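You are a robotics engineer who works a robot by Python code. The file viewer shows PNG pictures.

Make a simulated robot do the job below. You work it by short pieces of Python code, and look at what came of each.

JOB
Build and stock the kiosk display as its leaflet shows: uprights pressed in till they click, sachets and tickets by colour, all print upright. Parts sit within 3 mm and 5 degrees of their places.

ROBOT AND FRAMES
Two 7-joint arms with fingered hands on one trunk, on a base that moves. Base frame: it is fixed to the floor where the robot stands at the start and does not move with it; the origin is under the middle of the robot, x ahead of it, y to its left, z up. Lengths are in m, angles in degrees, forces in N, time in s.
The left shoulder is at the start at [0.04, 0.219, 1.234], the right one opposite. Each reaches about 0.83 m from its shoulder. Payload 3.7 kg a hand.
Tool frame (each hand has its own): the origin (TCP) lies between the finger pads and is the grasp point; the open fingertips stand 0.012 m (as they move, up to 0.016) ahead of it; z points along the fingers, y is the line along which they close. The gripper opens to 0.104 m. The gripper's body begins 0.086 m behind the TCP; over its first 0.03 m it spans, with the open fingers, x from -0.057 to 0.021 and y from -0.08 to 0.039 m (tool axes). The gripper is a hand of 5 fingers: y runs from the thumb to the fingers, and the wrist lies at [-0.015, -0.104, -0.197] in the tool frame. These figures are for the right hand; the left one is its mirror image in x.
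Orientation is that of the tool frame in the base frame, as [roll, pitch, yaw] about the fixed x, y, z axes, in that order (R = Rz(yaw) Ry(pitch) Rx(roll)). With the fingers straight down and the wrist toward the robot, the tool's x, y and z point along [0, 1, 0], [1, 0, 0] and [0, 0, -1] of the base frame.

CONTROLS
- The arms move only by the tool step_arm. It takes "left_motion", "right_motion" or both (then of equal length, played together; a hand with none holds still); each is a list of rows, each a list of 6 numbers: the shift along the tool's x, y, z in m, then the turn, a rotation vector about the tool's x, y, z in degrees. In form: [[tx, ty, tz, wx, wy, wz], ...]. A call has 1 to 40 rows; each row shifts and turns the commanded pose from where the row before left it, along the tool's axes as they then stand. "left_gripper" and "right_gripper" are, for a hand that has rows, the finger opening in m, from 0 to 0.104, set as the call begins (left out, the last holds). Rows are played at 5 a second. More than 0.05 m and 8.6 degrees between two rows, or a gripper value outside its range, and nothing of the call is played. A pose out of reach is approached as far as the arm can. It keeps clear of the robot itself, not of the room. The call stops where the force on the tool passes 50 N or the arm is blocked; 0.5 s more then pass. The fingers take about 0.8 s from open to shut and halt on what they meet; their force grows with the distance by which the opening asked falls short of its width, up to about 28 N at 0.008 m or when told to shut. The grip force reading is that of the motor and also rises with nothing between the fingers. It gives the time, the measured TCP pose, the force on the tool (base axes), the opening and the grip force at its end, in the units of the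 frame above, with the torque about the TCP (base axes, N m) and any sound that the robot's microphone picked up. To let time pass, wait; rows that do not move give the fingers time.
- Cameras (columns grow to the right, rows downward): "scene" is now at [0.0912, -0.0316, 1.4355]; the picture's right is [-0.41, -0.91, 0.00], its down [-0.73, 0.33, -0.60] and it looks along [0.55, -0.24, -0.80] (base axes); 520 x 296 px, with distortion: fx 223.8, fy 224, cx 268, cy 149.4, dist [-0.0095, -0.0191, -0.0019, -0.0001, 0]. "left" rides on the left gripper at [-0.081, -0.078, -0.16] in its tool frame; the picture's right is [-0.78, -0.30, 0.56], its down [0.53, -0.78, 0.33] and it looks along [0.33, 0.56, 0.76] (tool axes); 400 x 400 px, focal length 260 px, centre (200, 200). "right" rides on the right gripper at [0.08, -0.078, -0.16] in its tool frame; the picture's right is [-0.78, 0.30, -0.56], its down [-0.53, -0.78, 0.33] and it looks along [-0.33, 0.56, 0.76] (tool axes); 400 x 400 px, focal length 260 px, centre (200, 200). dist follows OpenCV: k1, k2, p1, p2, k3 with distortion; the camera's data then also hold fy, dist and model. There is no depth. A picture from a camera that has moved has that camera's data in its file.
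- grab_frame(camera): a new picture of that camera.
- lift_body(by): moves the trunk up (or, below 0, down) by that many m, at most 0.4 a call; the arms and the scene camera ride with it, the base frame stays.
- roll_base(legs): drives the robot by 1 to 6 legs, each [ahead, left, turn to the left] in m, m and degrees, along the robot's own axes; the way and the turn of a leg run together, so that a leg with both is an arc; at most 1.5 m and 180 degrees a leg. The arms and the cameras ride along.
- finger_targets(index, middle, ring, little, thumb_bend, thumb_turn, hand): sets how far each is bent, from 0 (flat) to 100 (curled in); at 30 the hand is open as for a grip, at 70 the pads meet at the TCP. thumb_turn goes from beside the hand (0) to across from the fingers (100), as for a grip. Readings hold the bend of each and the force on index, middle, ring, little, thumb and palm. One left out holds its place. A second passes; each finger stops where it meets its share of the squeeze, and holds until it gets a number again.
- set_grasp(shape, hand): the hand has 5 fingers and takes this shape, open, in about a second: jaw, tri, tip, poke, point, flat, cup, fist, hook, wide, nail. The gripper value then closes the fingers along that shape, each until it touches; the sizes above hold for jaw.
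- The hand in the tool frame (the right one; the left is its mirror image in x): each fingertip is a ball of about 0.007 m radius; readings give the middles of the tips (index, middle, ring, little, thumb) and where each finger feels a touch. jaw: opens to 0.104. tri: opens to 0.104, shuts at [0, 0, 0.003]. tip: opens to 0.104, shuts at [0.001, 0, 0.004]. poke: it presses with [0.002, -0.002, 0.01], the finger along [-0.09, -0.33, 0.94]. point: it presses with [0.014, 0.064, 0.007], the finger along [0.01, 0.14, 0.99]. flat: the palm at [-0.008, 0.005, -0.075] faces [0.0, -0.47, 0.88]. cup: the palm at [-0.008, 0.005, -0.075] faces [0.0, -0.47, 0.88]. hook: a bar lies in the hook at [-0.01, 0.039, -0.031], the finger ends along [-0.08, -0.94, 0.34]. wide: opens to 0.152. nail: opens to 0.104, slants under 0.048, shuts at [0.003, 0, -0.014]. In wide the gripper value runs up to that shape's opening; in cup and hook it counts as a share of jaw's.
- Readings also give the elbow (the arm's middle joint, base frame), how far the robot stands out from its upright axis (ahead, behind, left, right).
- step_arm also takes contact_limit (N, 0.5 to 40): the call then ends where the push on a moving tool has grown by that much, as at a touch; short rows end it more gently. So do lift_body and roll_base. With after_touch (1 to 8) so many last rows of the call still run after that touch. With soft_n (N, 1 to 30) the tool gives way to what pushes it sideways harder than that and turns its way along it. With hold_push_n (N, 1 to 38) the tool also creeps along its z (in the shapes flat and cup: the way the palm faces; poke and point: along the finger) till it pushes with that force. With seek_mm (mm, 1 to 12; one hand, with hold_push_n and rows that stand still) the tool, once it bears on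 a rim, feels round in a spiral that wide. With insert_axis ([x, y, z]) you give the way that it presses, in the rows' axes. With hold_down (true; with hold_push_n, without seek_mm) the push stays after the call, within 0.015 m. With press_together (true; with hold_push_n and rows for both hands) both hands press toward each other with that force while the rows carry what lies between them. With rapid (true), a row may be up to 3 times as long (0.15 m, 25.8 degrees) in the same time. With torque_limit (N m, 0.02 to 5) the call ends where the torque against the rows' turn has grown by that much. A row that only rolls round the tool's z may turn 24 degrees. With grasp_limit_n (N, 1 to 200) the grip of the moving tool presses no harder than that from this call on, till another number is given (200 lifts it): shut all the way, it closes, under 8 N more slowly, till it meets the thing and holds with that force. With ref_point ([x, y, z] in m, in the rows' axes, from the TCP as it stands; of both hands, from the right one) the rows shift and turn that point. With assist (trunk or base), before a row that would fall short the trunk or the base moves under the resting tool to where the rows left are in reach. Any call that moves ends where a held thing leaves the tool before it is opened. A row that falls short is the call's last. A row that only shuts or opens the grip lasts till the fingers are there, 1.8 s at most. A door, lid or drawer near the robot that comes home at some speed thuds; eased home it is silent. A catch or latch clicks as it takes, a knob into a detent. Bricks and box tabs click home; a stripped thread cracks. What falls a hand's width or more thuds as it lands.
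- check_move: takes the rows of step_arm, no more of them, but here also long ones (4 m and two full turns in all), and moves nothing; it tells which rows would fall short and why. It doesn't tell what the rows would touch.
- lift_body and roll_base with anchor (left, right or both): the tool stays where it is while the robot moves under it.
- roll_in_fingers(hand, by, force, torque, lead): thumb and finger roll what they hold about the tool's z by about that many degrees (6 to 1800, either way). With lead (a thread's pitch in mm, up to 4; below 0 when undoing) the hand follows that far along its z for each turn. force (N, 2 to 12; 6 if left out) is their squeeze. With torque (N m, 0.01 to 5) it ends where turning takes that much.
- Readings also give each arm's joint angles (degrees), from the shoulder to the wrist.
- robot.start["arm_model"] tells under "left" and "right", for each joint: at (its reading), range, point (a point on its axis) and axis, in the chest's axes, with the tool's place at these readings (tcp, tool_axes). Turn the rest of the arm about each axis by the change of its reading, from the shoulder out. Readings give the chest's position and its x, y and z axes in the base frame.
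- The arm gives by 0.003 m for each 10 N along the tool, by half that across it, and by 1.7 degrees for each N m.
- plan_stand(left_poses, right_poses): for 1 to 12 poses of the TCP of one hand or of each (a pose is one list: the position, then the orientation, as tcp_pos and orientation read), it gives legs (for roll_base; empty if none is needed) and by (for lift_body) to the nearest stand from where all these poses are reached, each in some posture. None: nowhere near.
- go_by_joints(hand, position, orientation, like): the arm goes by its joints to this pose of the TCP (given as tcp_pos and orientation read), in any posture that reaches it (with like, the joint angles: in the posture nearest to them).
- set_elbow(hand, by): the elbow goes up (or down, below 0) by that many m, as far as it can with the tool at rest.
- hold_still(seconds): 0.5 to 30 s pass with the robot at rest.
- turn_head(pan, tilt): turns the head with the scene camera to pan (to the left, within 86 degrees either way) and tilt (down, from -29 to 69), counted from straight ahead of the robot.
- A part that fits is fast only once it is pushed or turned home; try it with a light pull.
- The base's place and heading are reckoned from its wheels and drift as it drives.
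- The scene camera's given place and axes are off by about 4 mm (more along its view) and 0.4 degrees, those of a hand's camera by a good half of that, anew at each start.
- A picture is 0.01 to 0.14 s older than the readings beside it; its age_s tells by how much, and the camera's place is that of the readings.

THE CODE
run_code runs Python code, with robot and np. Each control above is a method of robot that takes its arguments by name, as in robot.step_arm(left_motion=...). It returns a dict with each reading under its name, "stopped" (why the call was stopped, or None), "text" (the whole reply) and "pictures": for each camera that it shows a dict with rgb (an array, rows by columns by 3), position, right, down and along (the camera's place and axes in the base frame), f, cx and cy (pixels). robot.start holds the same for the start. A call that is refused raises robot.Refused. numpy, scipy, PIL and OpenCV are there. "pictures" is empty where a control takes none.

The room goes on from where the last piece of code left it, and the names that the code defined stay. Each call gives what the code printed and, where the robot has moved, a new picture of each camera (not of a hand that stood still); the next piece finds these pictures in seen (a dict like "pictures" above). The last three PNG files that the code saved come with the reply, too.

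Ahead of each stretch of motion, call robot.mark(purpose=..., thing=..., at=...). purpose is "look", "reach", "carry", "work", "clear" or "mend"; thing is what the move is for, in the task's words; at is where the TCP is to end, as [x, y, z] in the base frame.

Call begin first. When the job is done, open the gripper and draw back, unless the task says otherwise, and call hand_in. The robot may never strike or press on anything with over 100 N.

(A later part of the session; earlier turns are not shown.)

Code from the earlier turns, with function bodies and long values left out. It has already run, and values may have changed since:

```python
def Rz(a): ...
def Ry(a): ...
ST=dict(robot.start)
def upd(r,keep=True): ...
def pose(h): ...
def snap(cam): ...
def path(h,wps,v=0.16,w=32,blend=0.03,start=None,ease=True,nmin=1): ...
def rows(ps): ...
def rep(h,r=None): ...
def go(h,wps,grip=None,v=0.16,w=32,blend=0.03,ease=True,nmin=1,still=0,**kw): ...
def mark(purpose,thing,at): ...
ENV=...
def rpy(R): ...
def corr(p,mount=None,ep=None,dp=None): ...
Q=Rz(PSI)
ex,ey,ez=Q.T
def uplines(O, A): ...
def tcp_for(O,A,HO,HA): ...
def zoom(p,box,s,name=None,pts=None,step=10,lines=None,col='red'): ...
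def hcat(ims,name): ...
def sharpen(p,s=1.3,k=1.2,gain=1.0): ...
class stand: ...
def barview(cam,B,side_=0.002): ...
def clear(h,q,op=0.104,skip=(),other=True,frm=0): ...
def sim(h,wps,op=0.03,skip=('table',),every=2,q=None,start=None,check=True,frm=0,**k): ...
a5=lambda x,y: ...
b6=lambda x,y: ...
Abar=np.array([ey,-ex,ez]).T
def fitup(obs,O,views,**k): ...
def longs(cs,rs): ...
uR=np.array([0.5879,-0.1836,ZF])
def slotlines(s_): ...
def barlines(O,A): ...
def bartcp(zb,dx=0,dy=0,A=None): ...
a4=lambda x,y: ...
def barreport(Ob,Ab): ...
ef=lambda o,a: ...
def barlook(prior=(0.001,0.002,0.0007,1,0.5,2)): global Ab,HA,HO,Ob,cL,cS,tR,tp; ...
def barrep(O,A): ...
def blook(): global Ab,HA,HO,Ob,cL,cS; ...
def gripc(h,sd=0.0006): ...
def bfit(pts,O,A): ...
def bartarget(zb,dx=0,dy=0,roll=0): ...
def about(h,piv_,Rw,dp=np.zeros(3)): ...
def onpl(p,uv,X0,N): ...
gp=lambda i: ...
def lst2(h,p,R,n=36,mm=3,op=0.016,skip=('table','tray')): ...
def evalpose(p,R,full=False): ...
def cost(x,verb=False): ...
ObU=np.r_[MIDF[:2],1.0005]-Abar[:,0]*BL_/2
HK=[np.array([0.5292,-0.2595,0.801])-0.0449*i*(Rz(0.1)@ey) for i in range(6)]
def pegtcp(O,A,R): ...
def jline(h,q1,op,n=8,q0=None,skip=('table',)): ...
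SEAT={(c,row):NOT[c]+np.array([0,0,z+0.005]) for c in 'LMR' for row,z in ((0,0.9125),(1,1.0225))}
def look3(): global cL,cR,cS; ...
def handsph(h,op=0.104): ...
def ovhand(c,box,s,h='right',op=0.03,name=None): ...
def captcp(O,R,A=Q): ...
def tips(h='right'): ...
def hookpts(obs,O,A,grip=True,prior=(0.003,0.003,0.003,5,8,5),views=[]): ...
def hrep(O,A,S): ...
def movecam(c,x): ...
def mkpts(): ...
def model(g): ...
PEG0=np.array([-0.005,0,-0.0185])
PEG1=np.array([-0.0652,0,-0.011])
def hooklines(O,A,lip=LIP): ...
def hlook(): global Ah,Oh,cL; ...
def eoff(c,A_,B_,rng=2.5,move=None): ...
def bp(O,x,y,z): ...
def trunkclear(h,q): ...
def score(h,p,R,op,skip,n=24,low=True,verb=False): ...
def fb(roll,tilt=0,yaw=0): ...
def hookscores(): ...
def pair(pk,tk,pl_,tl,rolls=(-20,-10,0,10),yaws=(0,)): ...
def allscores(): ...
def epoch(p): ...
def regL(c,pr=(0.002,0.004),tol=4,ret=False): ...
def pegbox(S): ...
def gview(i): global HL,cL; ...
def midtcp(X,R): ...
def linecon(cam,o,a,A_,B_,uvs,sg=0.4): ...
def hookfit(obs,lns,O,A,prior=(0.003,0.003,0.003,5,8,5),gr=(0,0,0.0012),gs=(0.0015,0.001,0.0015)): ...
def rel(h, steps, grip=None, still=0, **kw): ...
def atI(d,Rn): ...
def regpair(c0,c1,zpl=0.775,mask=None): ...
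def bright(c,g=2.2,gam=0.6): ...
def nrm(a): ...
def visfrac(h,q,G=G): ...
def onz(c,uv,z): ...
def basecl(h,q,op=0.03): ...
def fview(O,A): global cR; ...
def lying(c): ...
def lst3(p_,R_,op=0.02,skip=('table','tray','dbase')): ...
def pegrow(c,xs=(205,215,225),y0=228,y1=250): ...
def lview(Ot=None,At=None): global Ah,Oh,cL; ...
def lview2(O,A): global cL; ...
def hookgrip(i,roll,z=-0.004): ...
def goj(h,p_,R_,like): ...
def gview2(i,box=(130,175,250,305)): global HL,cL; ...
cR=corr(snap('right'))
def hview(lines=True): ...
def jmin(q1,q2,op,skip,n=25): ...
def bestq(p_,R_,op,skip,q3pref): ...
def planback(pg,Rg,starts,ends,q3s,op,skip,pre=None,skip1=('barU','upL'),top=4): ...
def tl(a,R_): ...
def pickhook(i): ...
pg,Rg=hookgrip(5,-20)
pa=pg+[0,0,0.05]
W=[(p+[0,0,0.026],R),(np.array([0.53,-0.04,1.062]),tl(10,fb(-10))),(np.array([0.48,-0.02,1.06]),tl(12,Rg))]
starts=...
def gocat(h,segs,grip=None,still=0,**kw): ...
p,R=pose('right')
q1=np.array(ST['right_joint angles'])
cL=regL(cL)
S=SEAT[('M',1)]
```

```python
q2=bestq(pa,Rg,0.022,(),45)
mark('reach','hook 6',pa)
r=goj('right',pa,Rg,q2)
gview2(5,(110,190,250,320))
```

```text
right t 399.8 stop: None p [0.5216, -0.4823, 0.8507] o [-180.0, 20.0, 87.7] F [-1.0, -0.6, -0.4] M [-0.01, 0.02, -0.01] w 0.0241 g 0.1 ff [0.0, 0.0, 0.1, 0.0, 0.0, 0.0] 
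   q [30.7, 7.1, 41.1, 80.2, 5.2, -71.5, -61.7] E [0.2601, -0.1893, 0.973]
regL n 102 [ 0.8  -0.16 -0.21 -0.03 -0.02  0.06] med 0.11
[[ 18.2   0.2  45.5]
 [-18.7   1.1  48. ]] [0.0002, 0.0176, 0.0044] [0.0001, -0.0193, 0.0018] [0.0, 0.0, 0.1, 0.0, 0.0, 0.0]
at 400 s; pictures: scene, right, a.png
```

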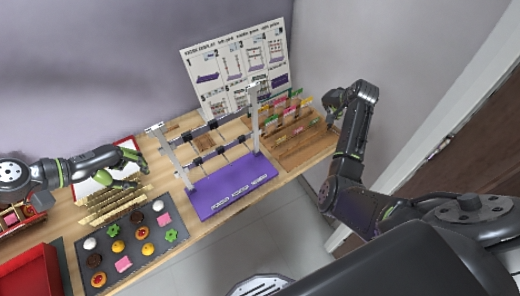

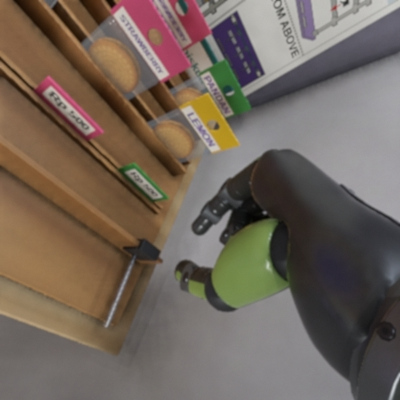

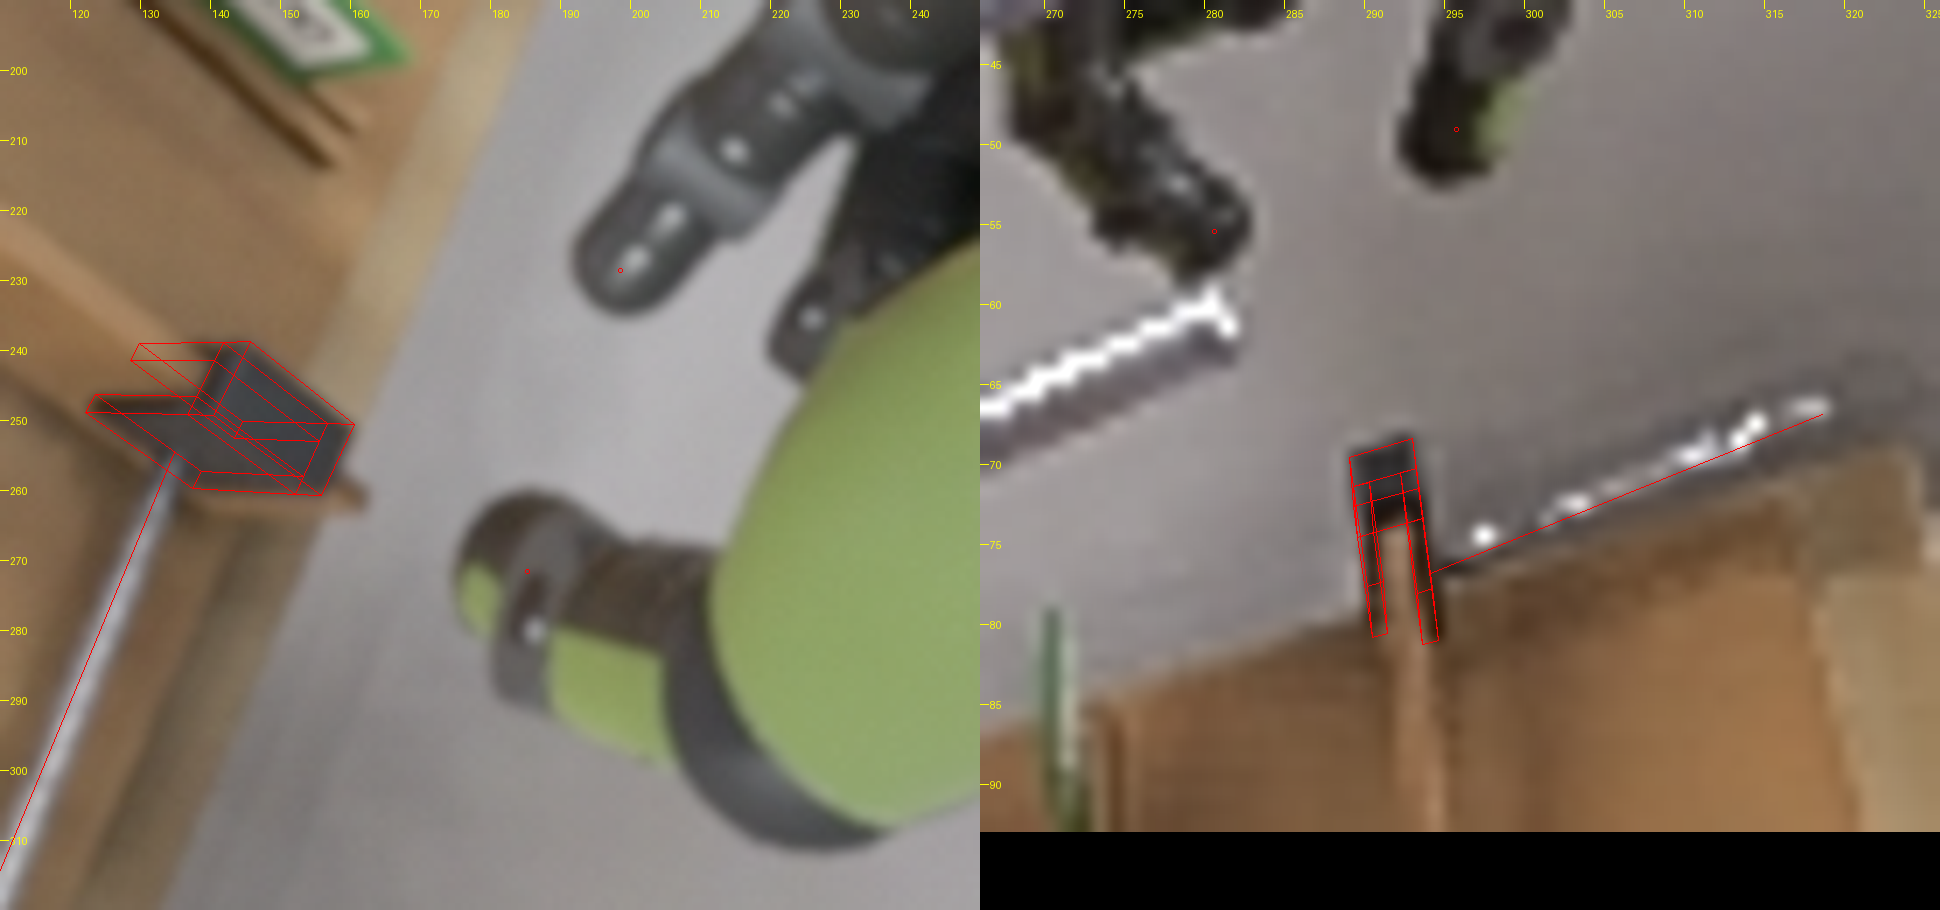

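```python
print(ENV['upR'])
print(np.array(ST['right_fingertips']))
SR=SEAT[('R',1)]
for roll in (-15,-20,-25,-30):
    R_=fb(roll); p_=midtcp(SR+Q@np.array([0,0,-0.004]),R_)
    T=p_+np.array(ST['right_fingertips'])@R_.T
    print(roll,((T-uR)@Q*1e3).round().tolist())
    lst3(p_,R_,0.012,skip=('table','barU','pegM1','upR'))
```

```text
(array([ 0.5795, -0.2036,  0.7755]), array([ 0.5935, -0.1636,  1.0805]))
[[ 0.0002  0.0176  0.0044]
 [-0.0081 -0.0039 -0.0469]
 [-0.0245 -0.0072 -0.0564]
 [-0.036  -0.0081 -0.0624]
 [ 0.0001 -0.0193  0.0018]]
-15 [[18.0, 52.0, 241.0], [-3.0, 57.0, 293.0], [-6.0, 44.0, 306.0], [-7.0, 34.0, 315.0], [-19.0, 53.0, 243.0]]
    [ 83  37 -84 109  47 -86  56] 29 [ 0.32 -0.33  1.21] (0.025, 'post:32') 0.244
    [  83   37  -84  109 -133   86 -124] 29 [ 0.32 -0.33  1.21] (0.025, 'post:32') 0.244
    [ 69  34 -67 109  39 -94  46] 20 [ 0.31 -0.31  1.15] (0.036, 'post:32') 0.24
    [  69   34  -67  109 -141   94 -134] 20 [ 0.31 -0.31  1.15] (0.036, 'post:32') 0.239
    [  58   28  -51  109   29 -101   36] 13 [ 0.31 -0.29  1.09] (0.063, 'post:32') 0.232
    [  58   28  -51  109 -151  101 -144] 13 [ 0.31 -0.29  1.09] (0.063, 'post:32') 0.232
    [  49   20  -38  109   18 -106   24] 8 [ 0.31 -0.24  1.05] (0.098, 'barL:0') 0.212
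    [  42   10  -27  109    6 -109   11] 5 [ 0.31 -0.19  1.01] (0.098, 'barL:0') 0.173
    [  38   -1  -17  109   -6 -109   -2] 5 [ 0.31 -0.13  0.99] (0.098, 'barL:0') 0.126
    [  35  -12   -8  109  -19 -106  -15] 8 [ 0.3  -0.07  0.99] (0.098, 'barL:0') 0.084
-20 [[18.0, 52.0, 241.0], [-3.0, 62.0, 292.0], [-6.0, 50.0, 306.0], [-7.0, 41.0, 316.0], [-19.0, 53.0, 243.0]]
    [ 82  35 -84 109  43 -91  54] 24 [ 0.33 -0.32  1.2 ] (0.039, 'post:32') 0.238
    [  82   35  -84  109 -137   91 -126] 24 [ 0.33 -0.32  1.2 ] (0.039, 'post:32') 0.238
    [ 69  32 -67 109  34 -99  44] 16 [ 0.32 -0.3   1.14] (0.051, 'post:32') 0.234
    [  69   32  -67  109 -146   99 -136] 16 [ 0.32 -0.3   1.14] (0.051, 'post:32') 0.233
    [  57   26  -52  109   24 -105   33] 10 [ 0.32 -0.27  1.09] (0.076, 'post:32') 0.225
    [  57   26  -52  109 -156  105 -147] 7 [ 0.32 -0.27  1.09] (0.076, 'post:32') 0.225
    [  48   17  -39  109   12 -109   21] 6 [ 0.31 -0.23  1.04] (0.089, 'upL:22') 0.204
    [  41    8  -28  109   -1 -110    7] 4 [ 0.31 -0.18  1.01] (0.089, 'upL:22') 0.164
    [  37   -3  -19  109  -13 -109   -6] 6 [ 0.31 -0.12  0.99] (0.089, 'upL:22') 0.116
    [  34  -14  -10  109  -25 -104  -18] 8 [ 0.3  -0.06  0.99] (0.088, 'upL:22') 0.074
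    [ 34 -14 -10 109 155 104 162] 8 [ 0.3  -0.06  0.99] (0.088, 'upL:22') 0.074
-25 [[18.0, 52.0, 241.0], [-3.0, 66.0, 291.0], [-6.0, 55.0, 306.0], [-7.0, 47.0, 317.0], [-19.0, 53.0, 243.0]]
    [ 81  32 -83 108  40 -96  52] 19 [ 0.34 -0.31  1.19] (0.054, 'post:32') 0.233
    [  81   32  -83  108 -140   96 -128] 19 [ 0.34 -0.31  1.19] (0.054, 'post:32') 0.233
    [  68   29  -67  108   30 -103   42] 12 [ 0.33 -0.29  1.13] (0.065, 'post:32') 0.228
    [  68   29  -67  108 -150  103 -138] 12 [ 0.33 -0.29  1.13] (0.065, 'post:32') 0.228
    [  57   23  -53  108   18 -108   30] 7 [ 0.33 -0.26  1.08] (0.077, 'upL:22') 0.218
    [  48   15  -40  108    6 -111   17] 4 [ 0.32 -0.22  1.04] (0.077, 'upL:22') 0.196
    [  41    5  -30  108   -7 -110    3] 4 [ 0.31 -0.17  1.01] (0.077, 'upL:22') 0.154
    [  36   -5  -20  108  -20 -107   -9] 7 [ 0.3  -0.11  0.99] (0.077, 'upL:22') 0.105
    [  33  -16  -12  108  -31 -102  -21] 6 [ 0.3  -0.05  0.99] (0.077, 'upL:22') 0.064
    [ 33 -16 -12 108 149 102 159] 6 [ 0.3  -0.05  0.99] (0.077, 'upL:22') 0.064
-30 [[18.0, 52.0, 241.0], [-3.0, 70.0, 290.0], [-6.0, 61.0, 306.0], [-7.0, 54.0, 317.0], [-19.0, 53.0, 243.0]]
    [  79   29  -83  107   36 -100   50] 14 [ 0.34 -0.29  1.18] (0.067, 'upL:22') 0.228
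    [  79   29  -83  107 -144  100 -130] 14 [ 0.34 -0.29  1.18] (0.067, 'upL:22') 0.228
    [  67   26  -67  107   25 -107   39] 8 [ 0.34 -0.28  1.13] (0.067, 'upL:22') 0.223
    [  67   26  -67  107 -155  107 -141] 8 [ 0.34 -0.28  1.13] (0.067, 'upL:22') 0.223
    [  56   21  -54  107   12 -111   26] 4 [ 0.33 -0.25  1.07] (0.067, 'upL:22') 0.211
    [  47   13  -42  107   -1 -112   13] 3 [ 0.32 -0.21  1.03] (0.067, 'upL:22') 0.187
    [  40    3  -31  107  -14 -110    0] 4 [ 0.31 -0.15  1.  ] (0.067, 'upL:22') 0.143
    [  35   -7  -22  107  -26 -106  -13] 9 [ 0.3  -0.1   0.99] (0.067, 'upL:22') 0.095
    [ 35  -7 -22 107 154 106 167] 4 [ 0.3  -0.1   0.99] (0.067, 'upL:22') 0.095
    [ 31 -18 -13 107 -37 -99 -24] 4 [ 0.29 -0.03  0.99] (0.067, 'upL:22') 0.054
    [ 31 -18 -13 107 143  99 156] 4 [ 0.29 -0.03  0.99] (0.067, 'upL:22') 0.054
at 400 s; pictures: none, as the robot has not moved
```

```python
mark('reach','hook 6',pg)
pickhook(5)
```

```text
[-0.285   0.6543 46.7356] [  0.285   -0.6543 -50.5356]
right t 402.8 stop: None p [0.5209, -0.4846, 0.8016] o [179.9, 20.0, 87.7] F [0.3, 0.2, 0.0] M [-0.01, 0.01, 0.03] w 0.0241 g 0.0 ff [0.0, 0.0, 0.0, 0.0, 0.0, 0.0] 
   q [24.2, 13.2, 31.9, 72.9, 13.3, -61.6, -54.6] E [0.2194, -0.2112, 0.9594]
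   >> right joints allow a turn about the tool's z of: [130.0, -70.0]
[-0.8908 -1.6714 -2.3657]
right t 405.7 stop: None p [0.521, -0.485, 0.8014] o [-180.0, 19.9, 87.5] F [1.3, 0.1, 0.9] M [0.0, -0.02, 0.02] w 0.007 g 7.0 ff [6.9, 0.1, 0.0, 0.0, 6.4, 0.1] 
   q [24.2, 13.2, 31.9, 72.8, 13.4, -61.5, -54.7] E [0.2194, -0.2112, 0.9594]
   >> right joints allow a turn about the tool's z of: [130.0, -70.0]
[[0.0023, 0.004, 0.0031], None, None, None, [-0.0008, -0.0069, 0.0018]]
regL n 102 [ 1.24 -0.5   0.16 -0.04 -0.01  0.06] med 0.11
[[  8.1  -1.   -4.3]
 [-13.   -2.1  -1.5]] [0.0018, 0.008, 0.0043] [-0.0003, -0.0131, 0.0021] [6.9, 0.1, 0.0, 0.0, 6.4, 0.1]
at 406 s; pictures: scene, right, a.png
```

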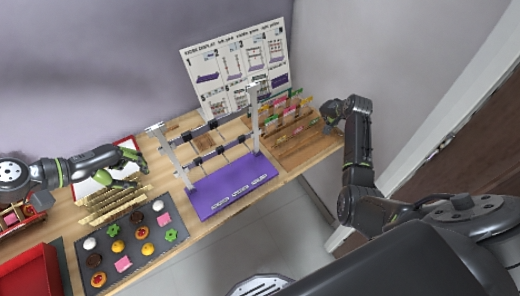

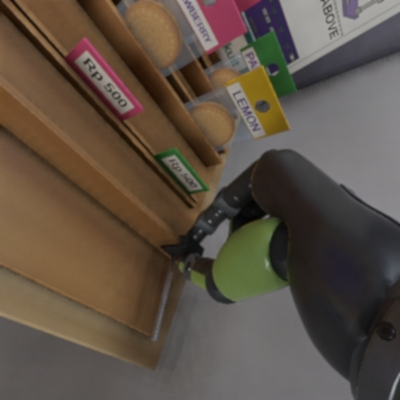

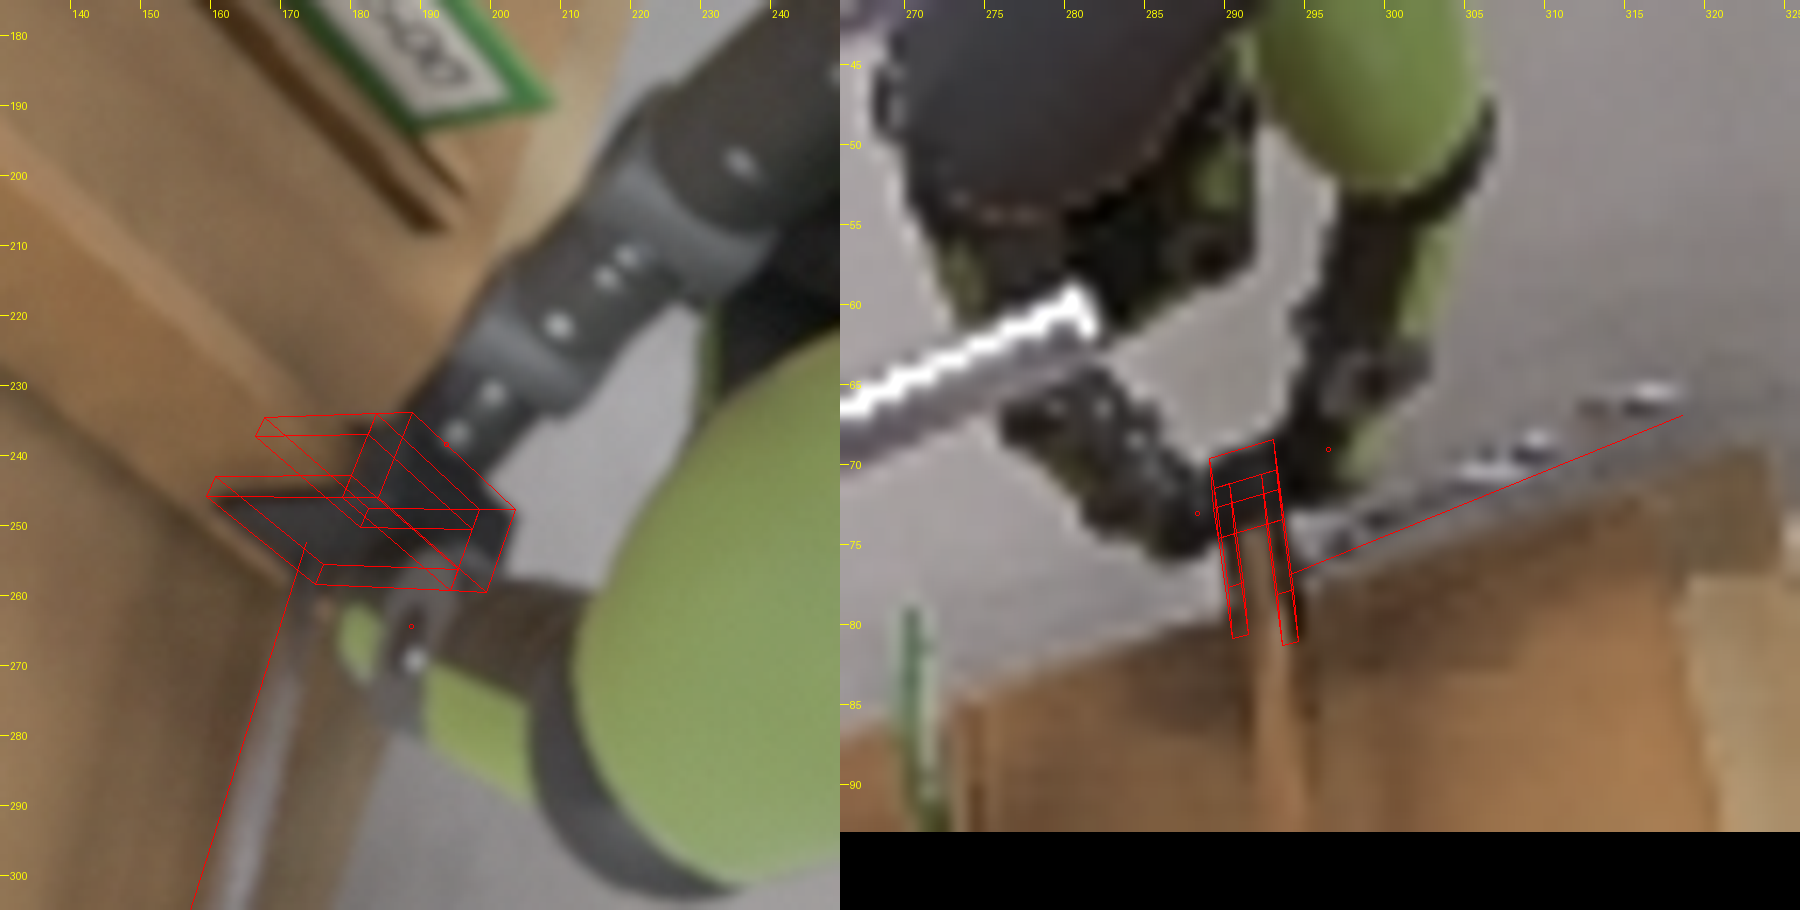

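```python
p,R=pose('right'); HO=R.T@(HK[5]-p); HA=R.T@Q
mark('carry','hook 6',p+[0,0,0.045])
r=go('right',[(p+[0.0005,0,0.045],R)],v=0.05)
print(ST['right_touch']); gview2(5)
```

```text
right t 407.6 stop: None p [0.5237, -0.4847, 0.8468] o [-179.9, 19.9, 87.6] F [0.2, -1.0, -0.6] M [0.02, -0.02, 0.04] w 0.0072 g 8.1 ff [6.3, 0.0, 0.0, 0.0, 6.3, 0.0] 
   q [25.6, 14.2, 31.0, 79.0, 12.5, -69.1, -52.2] E [0.2257, -0.2191, 0.9669]
   >> right joints allow a turn about the tool's z of: [140.0, -80.0]
[[0.0025, 0.0044, 0.0043], None, None, None, [0.0007, -0.0069, 0.0034]]
regL n 102 [ 1.21 -0.5   0.18 -0.03 -0.02  0.06] med 0.10
[[10.8 -0.5 41.1]
 [-8.6 -0.9 43.1]] [0.0018, 0.008, 0.0043] [0.0007, -0.0114, 0.0026] [6.3, 0.0, 0.0, 0.0, 6.3, 0.0]
at 408 s; pictures: scene, right, a.png
```

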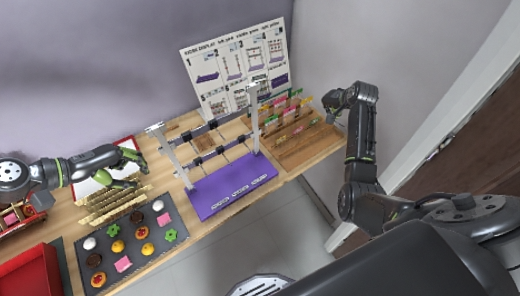

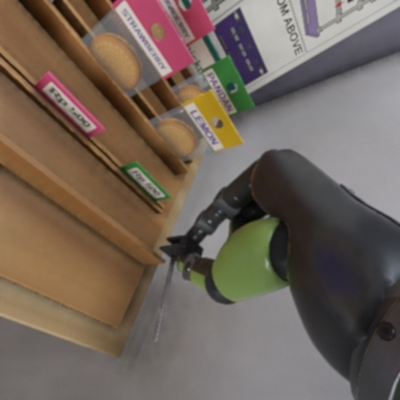

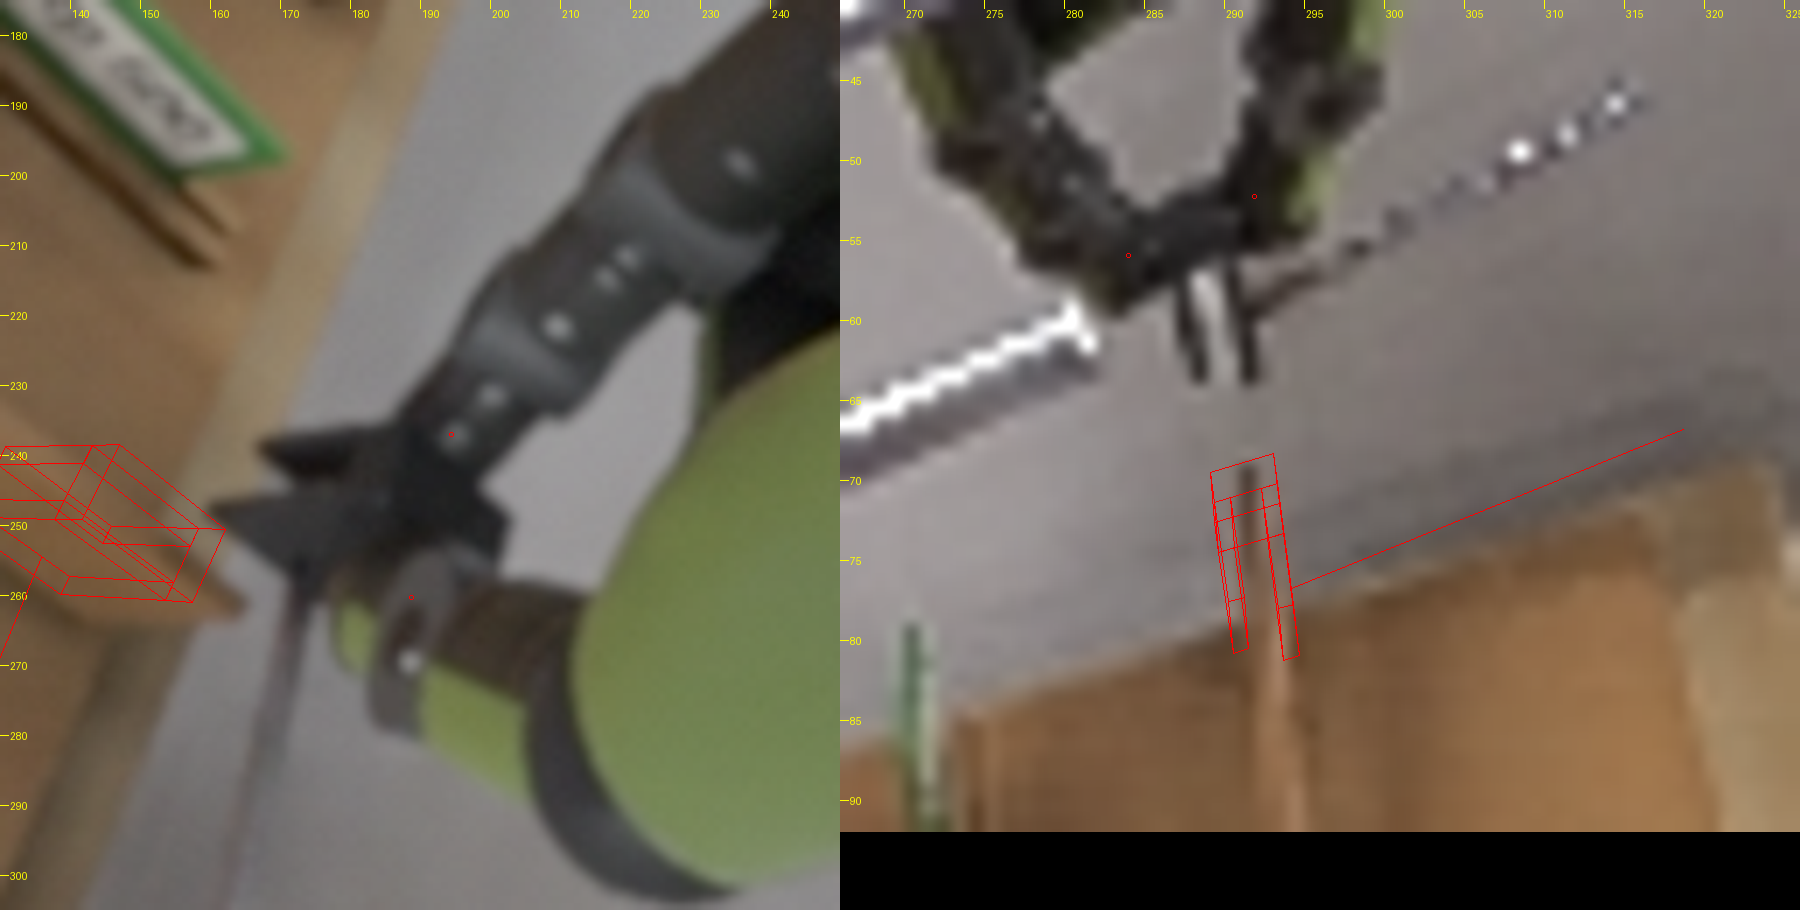

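```python
c0=cR; r=upd(robot.hold_still(seconds=2.5)); c1=corr(snap('right'))
print(ST['right_touch'],ST['right_fingertips'][0],ST['right_fingertips'][4])
hcat([zoom(bright(c,1.8,0.7),(145,225,215,350),7,step=10) for c in (c0,c1)],'a.png')
S=SEAT[('R',1)]
pt,Rt=tcp_for(S+Q@np.array([-0.013,0,0.021]),Q,HO,HA); print(pt,rpy(Rt))
p,R=pose('right')
W=[(np.array([0.512,-0.37,0.90]),R),(np.array([0.50,-0.23,1.0]),tl(8,Rt)),(np.array([0.505,-0.14,1.048]),tl(8,Rt)),(pt-0.03*ex,Rt),(pt,Rt)]
sim('right',W,op=0.012,skip=('table','hook5','barU'),v=0.13,every=2)
```

```text
[[0.0022, 0.0043, 0.0038], None, None, None, [0.001, -0.0071, 0.0028]] [0.0018, 0.008, 0.0043] [0.0007, -0.0114, 0.0026]
[ 0.5769 -0.1319  1.0481] [180.0, 19.899999999999995, 87.5]
21 rows: every row is in reach
   [ 0.524 -0.485  0.846] [ 26  14  31  78  13 -69 -52] e0.000 E [ 0.23 -0.22  0.97] (0.035, 'post:27')
   [ 0.522 -0.466  0.855] [ 25  12  30  83  11 -71 -51] e0.000 E [ 0.23 -0.21  0.96] (0.045, 'post:27')
   [ 0.517 -0.421  0.876] [ 22   8  28  94   8 -78 -47] e0.000 E [ 0.22 -0.18  0.95] (0.07, 'post:28')
   [ 0.513 -0.375  0.899] [ 20   3  25 105   4 -83 -43] e0.000 E [ 0.22 -0.15  0.94] (0.095, 'post:21')
   [ 0.509 -0.333  0.927] [ 18  -1  22 114   0 -88 -41] e0.000 E [ 0.22 -0.13  0.94] (0.092, 'upR:15')
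   [ 0.505 -0.291  0.956] [ 18  -5  18 122  -4 -92 -38] e0.000 E [ 0.22 -0.1   0.94] (0.063, 'upR:15')
   [ 0.502 -0.249  0.986] [ 17  -9  12 129 -10 -96 -36] e0.000 E [ 0.22 -0.08  0.94] (0.045, 'upR:2')
   [ 0.501 -0.206  1.013] [  18  -13    4  133  -17 -100  -33] e0.000 E [ 0.23 -0.06  0.95] (0.04, 'upR:2')
   [ 0.504 -0.16   1.037] [  20  -17   -5  134  -26 -105  -30] e0.000 E [ 0.25 -0.03  0.96] (0.04, 'upR:1')
   [ 0.533 -0.134  1.048] [  28  -20   -8  125  -32 -109  -29] e0.000 E [ 0.28 -0.02  0.98] (0.027, 'upR:7')
   [ 0.572 -0.132  1.048] [  34  -21   -6  114  -32 -107  -27] e0.000 E [ 0.31 -0.03  1.  ] (0.011, 'upR:7')
   [ 0.577 -0.132  1.048] [  35  -21   -6  112  -31 -106  -26] e0.000 E [ 0.31 -0.03  1.  ] (0.011, 'upR:7')
at 410 s; pictures: scene, a.png
```

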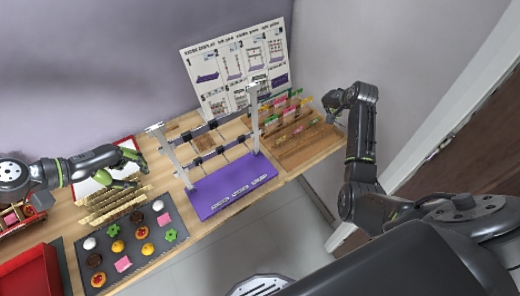

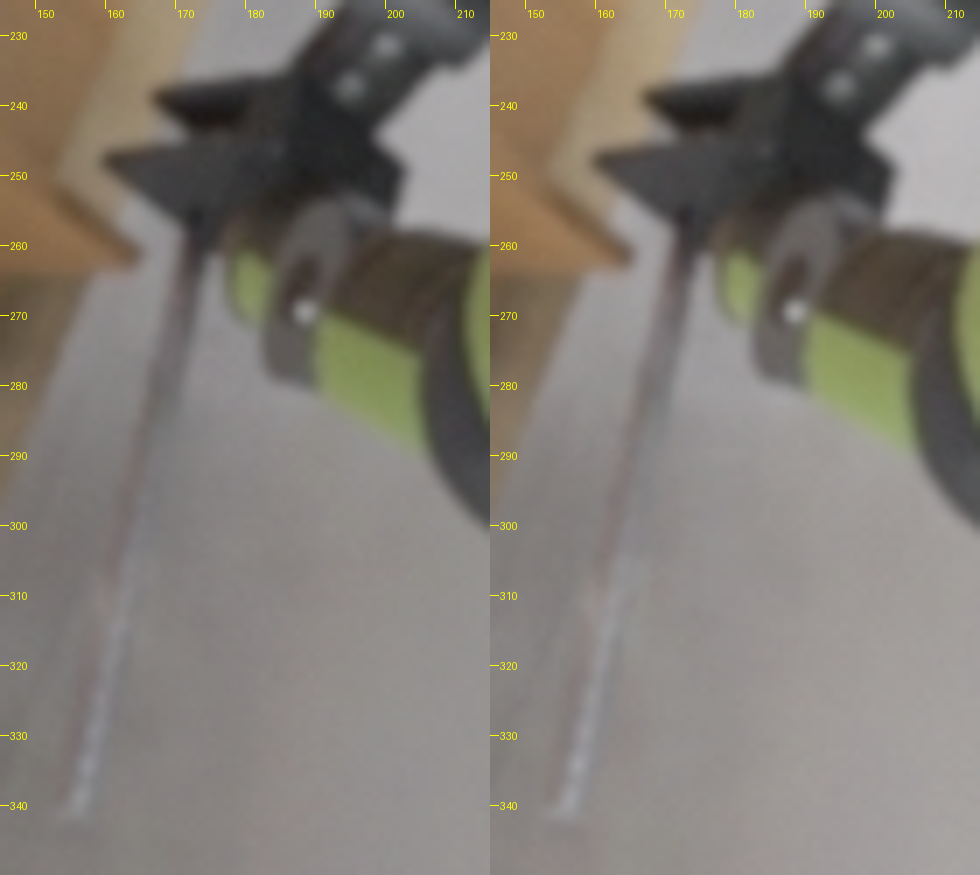

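```python
p,R=pose('right'); Oh=p+R@HO; Ah=R@HA
obs=[(cL,{'pBL':(291.9,64),'lBL':(288.3,63.9)}),(cR,{'pBL':(159.3,247.7),'lBL':(166.3,238.7),'tip':(155.3,342),'TRb':(203.3,249)})]
lns=[(cL,PEG0,PEG1,[(295,57.7),(308.5,50),(314.5,47)]),(cR,PEG0,PEG1,[(171.3,270),(162,312)])]
O2,A2=hookfit(obs,lns,Oh,Ah,gr=(0,0,-0.004),prior=(.003,.003,.003,3,5,10)); hrep(O2,A2,Oh)
HO=R.T@(O2-p); HA=R.T@A2
pt,Rt=tcp_for(S+Q@np.array([-0.013,0,0.021]),Q@Rz(2)@Ry(1),HO,HA); print(pt,rpy(Rt))
W=[(np.array([0.512,-0.37,0.90]),R),(np.array([0.50,-0.23,1.0]),tl(8,R)),(np.array([0.505,-0.14,1.048]),tl(8,R)),(pt-0.03*ex,Rt),(pt,Rt)]
_=sim('right',W,op=0.012,skip=('table','hook5','barU'),v=0.13,every=4)
```

```text
fit mm [-1.2 -1.7 -0.6] deg [0.54 3.3  1.62] sd [0.3 0.7 0.6] [2.16 1.18 1.32] rms 1.05 n 26
[ 0.8 -0.6 -0.7  0.2 -0.   4.6  0.6 -1.1 -0.4  0.3  0.2 -0.9  0.3 -0.3  0.4 -0.8  0.2 -0.2  0.6  0.9]
cap rel [-1.2 -1.8 -0.6] bottom rel [ -2.6  -1.5 -25.6] roll,pitch,yaw [0.7 3.3 1.8]
[ 0.5781 -0.1302  1.0488] [177.53512500027168, 20.391217270877075, 87.03640243253305]
21 rows: every row is in reach
   [ 0.524 -0.485  0.846] [ 26  14  31  78  13 -69 -52] e0.000 E [ 0.23 -0.22  0.97] (0.035, 'post:27')
   [ 0.517 -0.421  0.876] [ 22   8  28  95   8 -78 -47] e0.000 E [ 0.22 -0.18  0.95] (0.071, 'post:28')
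   [ 0.509 -0.332  0.927] [ 18  -1  22 114   0 -88 -41] e0.000 E [ 0.22 -0.13  0.94] (0.092, 'upR:15')
   [ 0.502 -0.248  0.987] [ 17  -9  12 129  -9 -96 -36] e0.000 E [ 0.22 -0.08  0.94] (0.044, 'upR:2')
   [ 0.504 -0.159  1.038] [  21  -17   -5  134  -26 -105  -30] e0.000 E [ 0.25 -0.03  0.96] (0.041, 'upR:1')
   [ 0.573 -0.13   1.049] [  32  -20   -7  115  -31 -105  -26] e0.000 E [ 0.3  -0.03  1.  ] (0.014, 'upR:7')
   [ 0.578 -0.13   1.049] [  33  -20   -7  114  -31 -104  -26] e0.000 E [ 0.3  -0.03  1.  ] (0.014, 'upR:7')
at 410 s; pictures: scene
```

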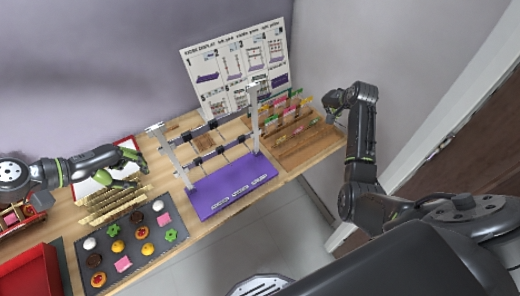

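```python
mark('carry','hook 6 to the upper right notch',pt)
r=go('right',W,v=0.13)
hlook()
```

```text
right t 415.3 stop: None p [0.5756, -0.1268, 1.0459] o [177.6, 20.7, 87.1] F [0.3, -0.1, 0.8] M [-0.02, 0.0, 0.0] w 0.0062 g 7.9 ff [6.4, 0.0, 0.0, 0.1, 6.2, 0.1] 
   q [37.2, -1.1, -21.5, 115.0, -12.4, -112.6, -4.3] E [0.3045, -0.1311, 0.9925]
   >> right joints allow a turn about the tool's z of: [60.0, -210.0]
regL n 102 [ 1.81 -0.28 -0.11 -0.04  0.    0.05] med 0.15
cap rel [-15.6   3.3  18.1] bottom rel [-16.    3.1  -6.9] roll,pitch,yaw [-0.3  1.1  2. ]
[0.0018, 0.008, 0.0043] [0.0014, -0.0119, 0.0029] [6.4, 0.0, 0.0, 0.1, 6.2, 0.1]
at 415 s; pictures: scene, right, a.png, b.png
```

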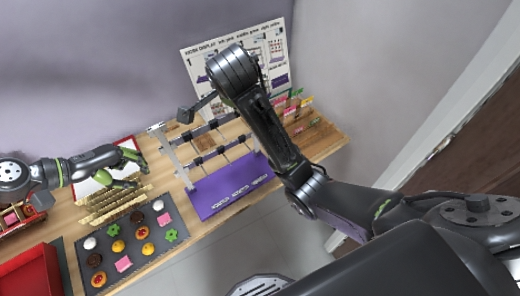

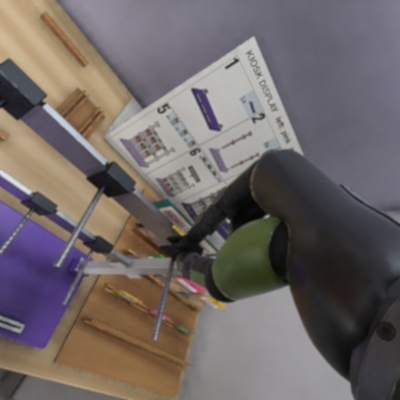

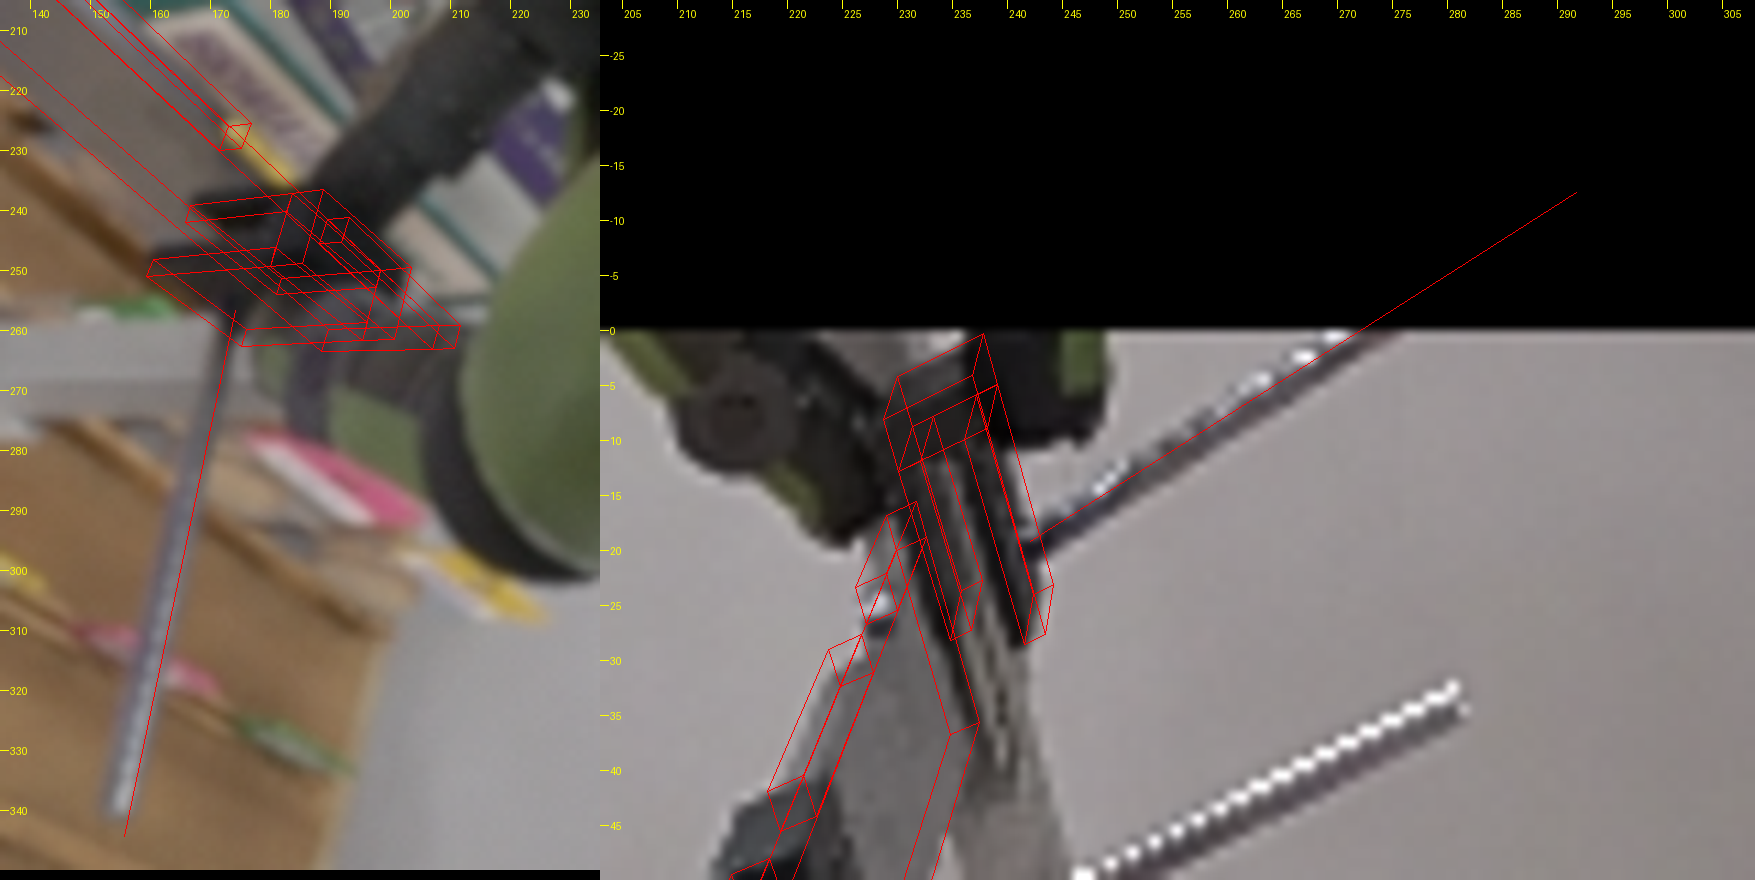

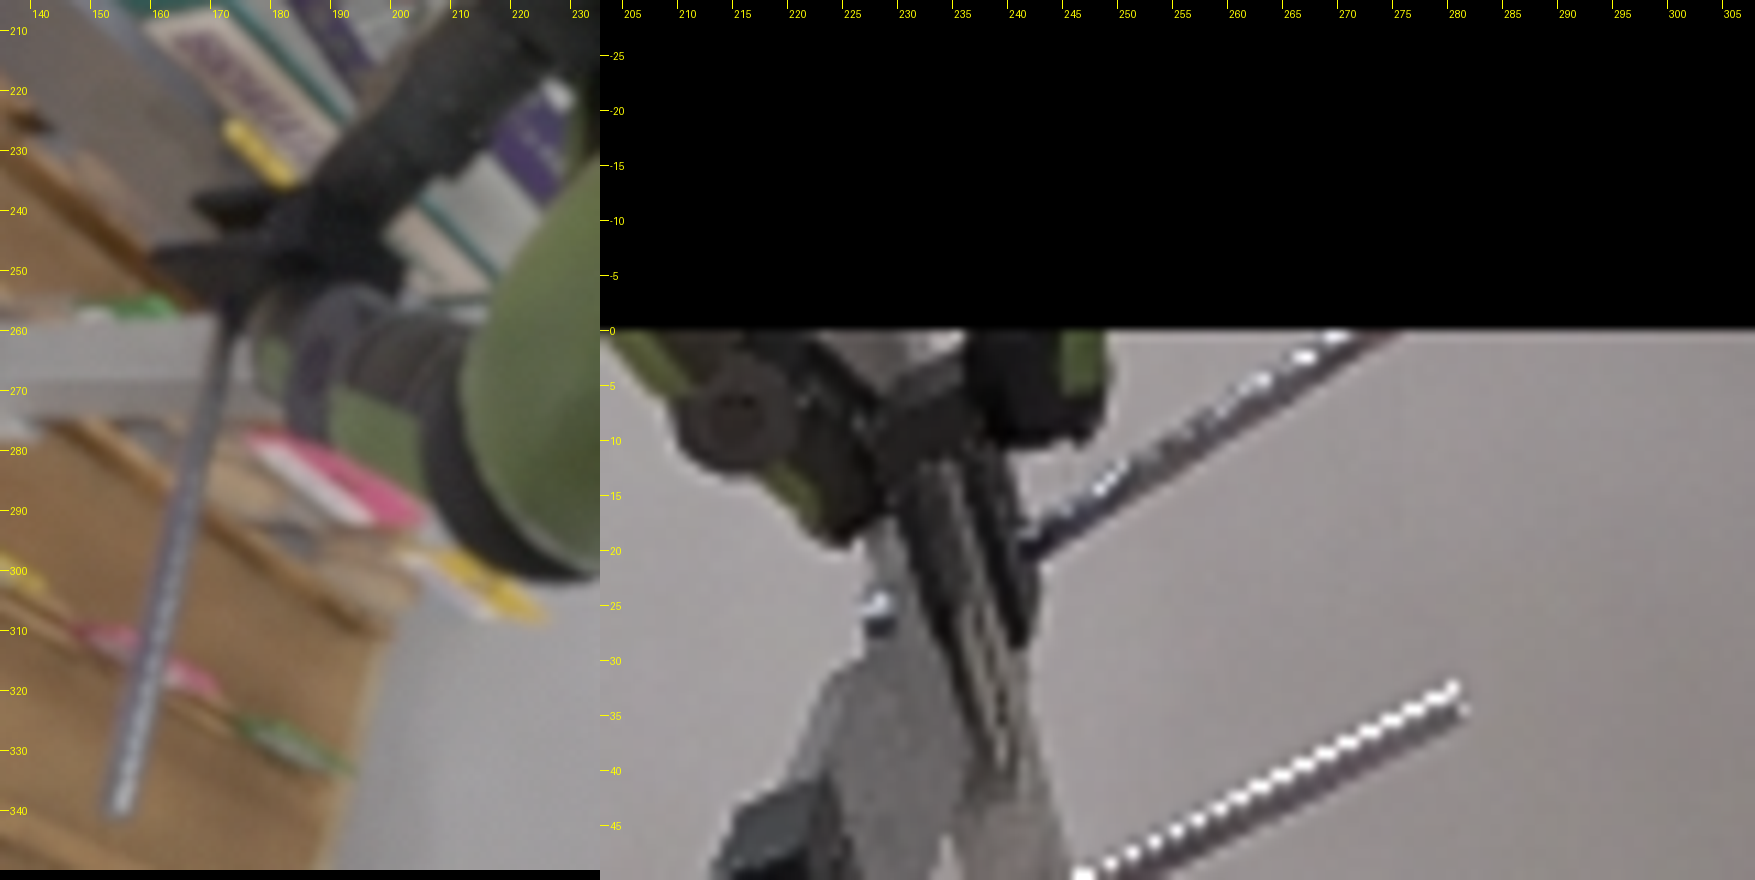

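```python
obs=[(cL,{'pBL':(241,29),'lBL':(234.5,27.7)}),(cR,{'pBL':(159.7,247.5),'lBL':(166.7,238.7),'tip':(154.8,342),'TRb':(203,248.5)})]
lns=[(cL,PEG0,PEG1,[(245,17.7),(260,8),(272,0.3)]),(cR,PEG0,PEG1,[(171.3,270),(161.3,312)])]
O2,A2=hookfit(obs,lns,Oh,Ah,gr=(0,0,-0.004),prior=(.003,.003,.003,3,5,10)); hrep(O2,A2,S)
L=barlines(ObU,Abar)+hooklines(SEAT[('M',1)],Q@Ry(-2))+uplines(uR,np.c_[ez,ey,-ex])
hcat([zoom(bright(cR,1.6,0.75),(80,150,230,290),7,step=10,lines=L),zoom(bright(cR,1.6,0.75),(140,200,215,275),13,step=5)],'a.png')
```

```text
fit mm [0.6 0.6 0.1] deg [ 0.19 -0.49 -0.04] sd [0.3 0.6 0.4] [2.13 0.86 0.96] rms 1.35 n 26
[ 3.6 -1.9 -0.8  1.6 -0.6  4.4  0.2 -1.6 -0.4 -0.3  1.1  0.1  0.6  0.  -0.3 -1.   0.9 -0.8  0.3  0.6]
cap rel [-15.    3.9  18.2] bottom rel [-15.2   3.8  -6.8] roll,pitch,yaw [-0.1  0.6  2. ]
at 415 s; pictures: none, as the robot has not moved
```

```python
a=zoom(bright(cR,1.6,0.75),(80,150,230,290),6,step=10,lines=L); b=zoom(bright(cR,1.6,0.75),(140,200,215,275),11,step=5)
hcat([a,b],'b.png')
```

```text
at 415 s; pictures: b.png
```

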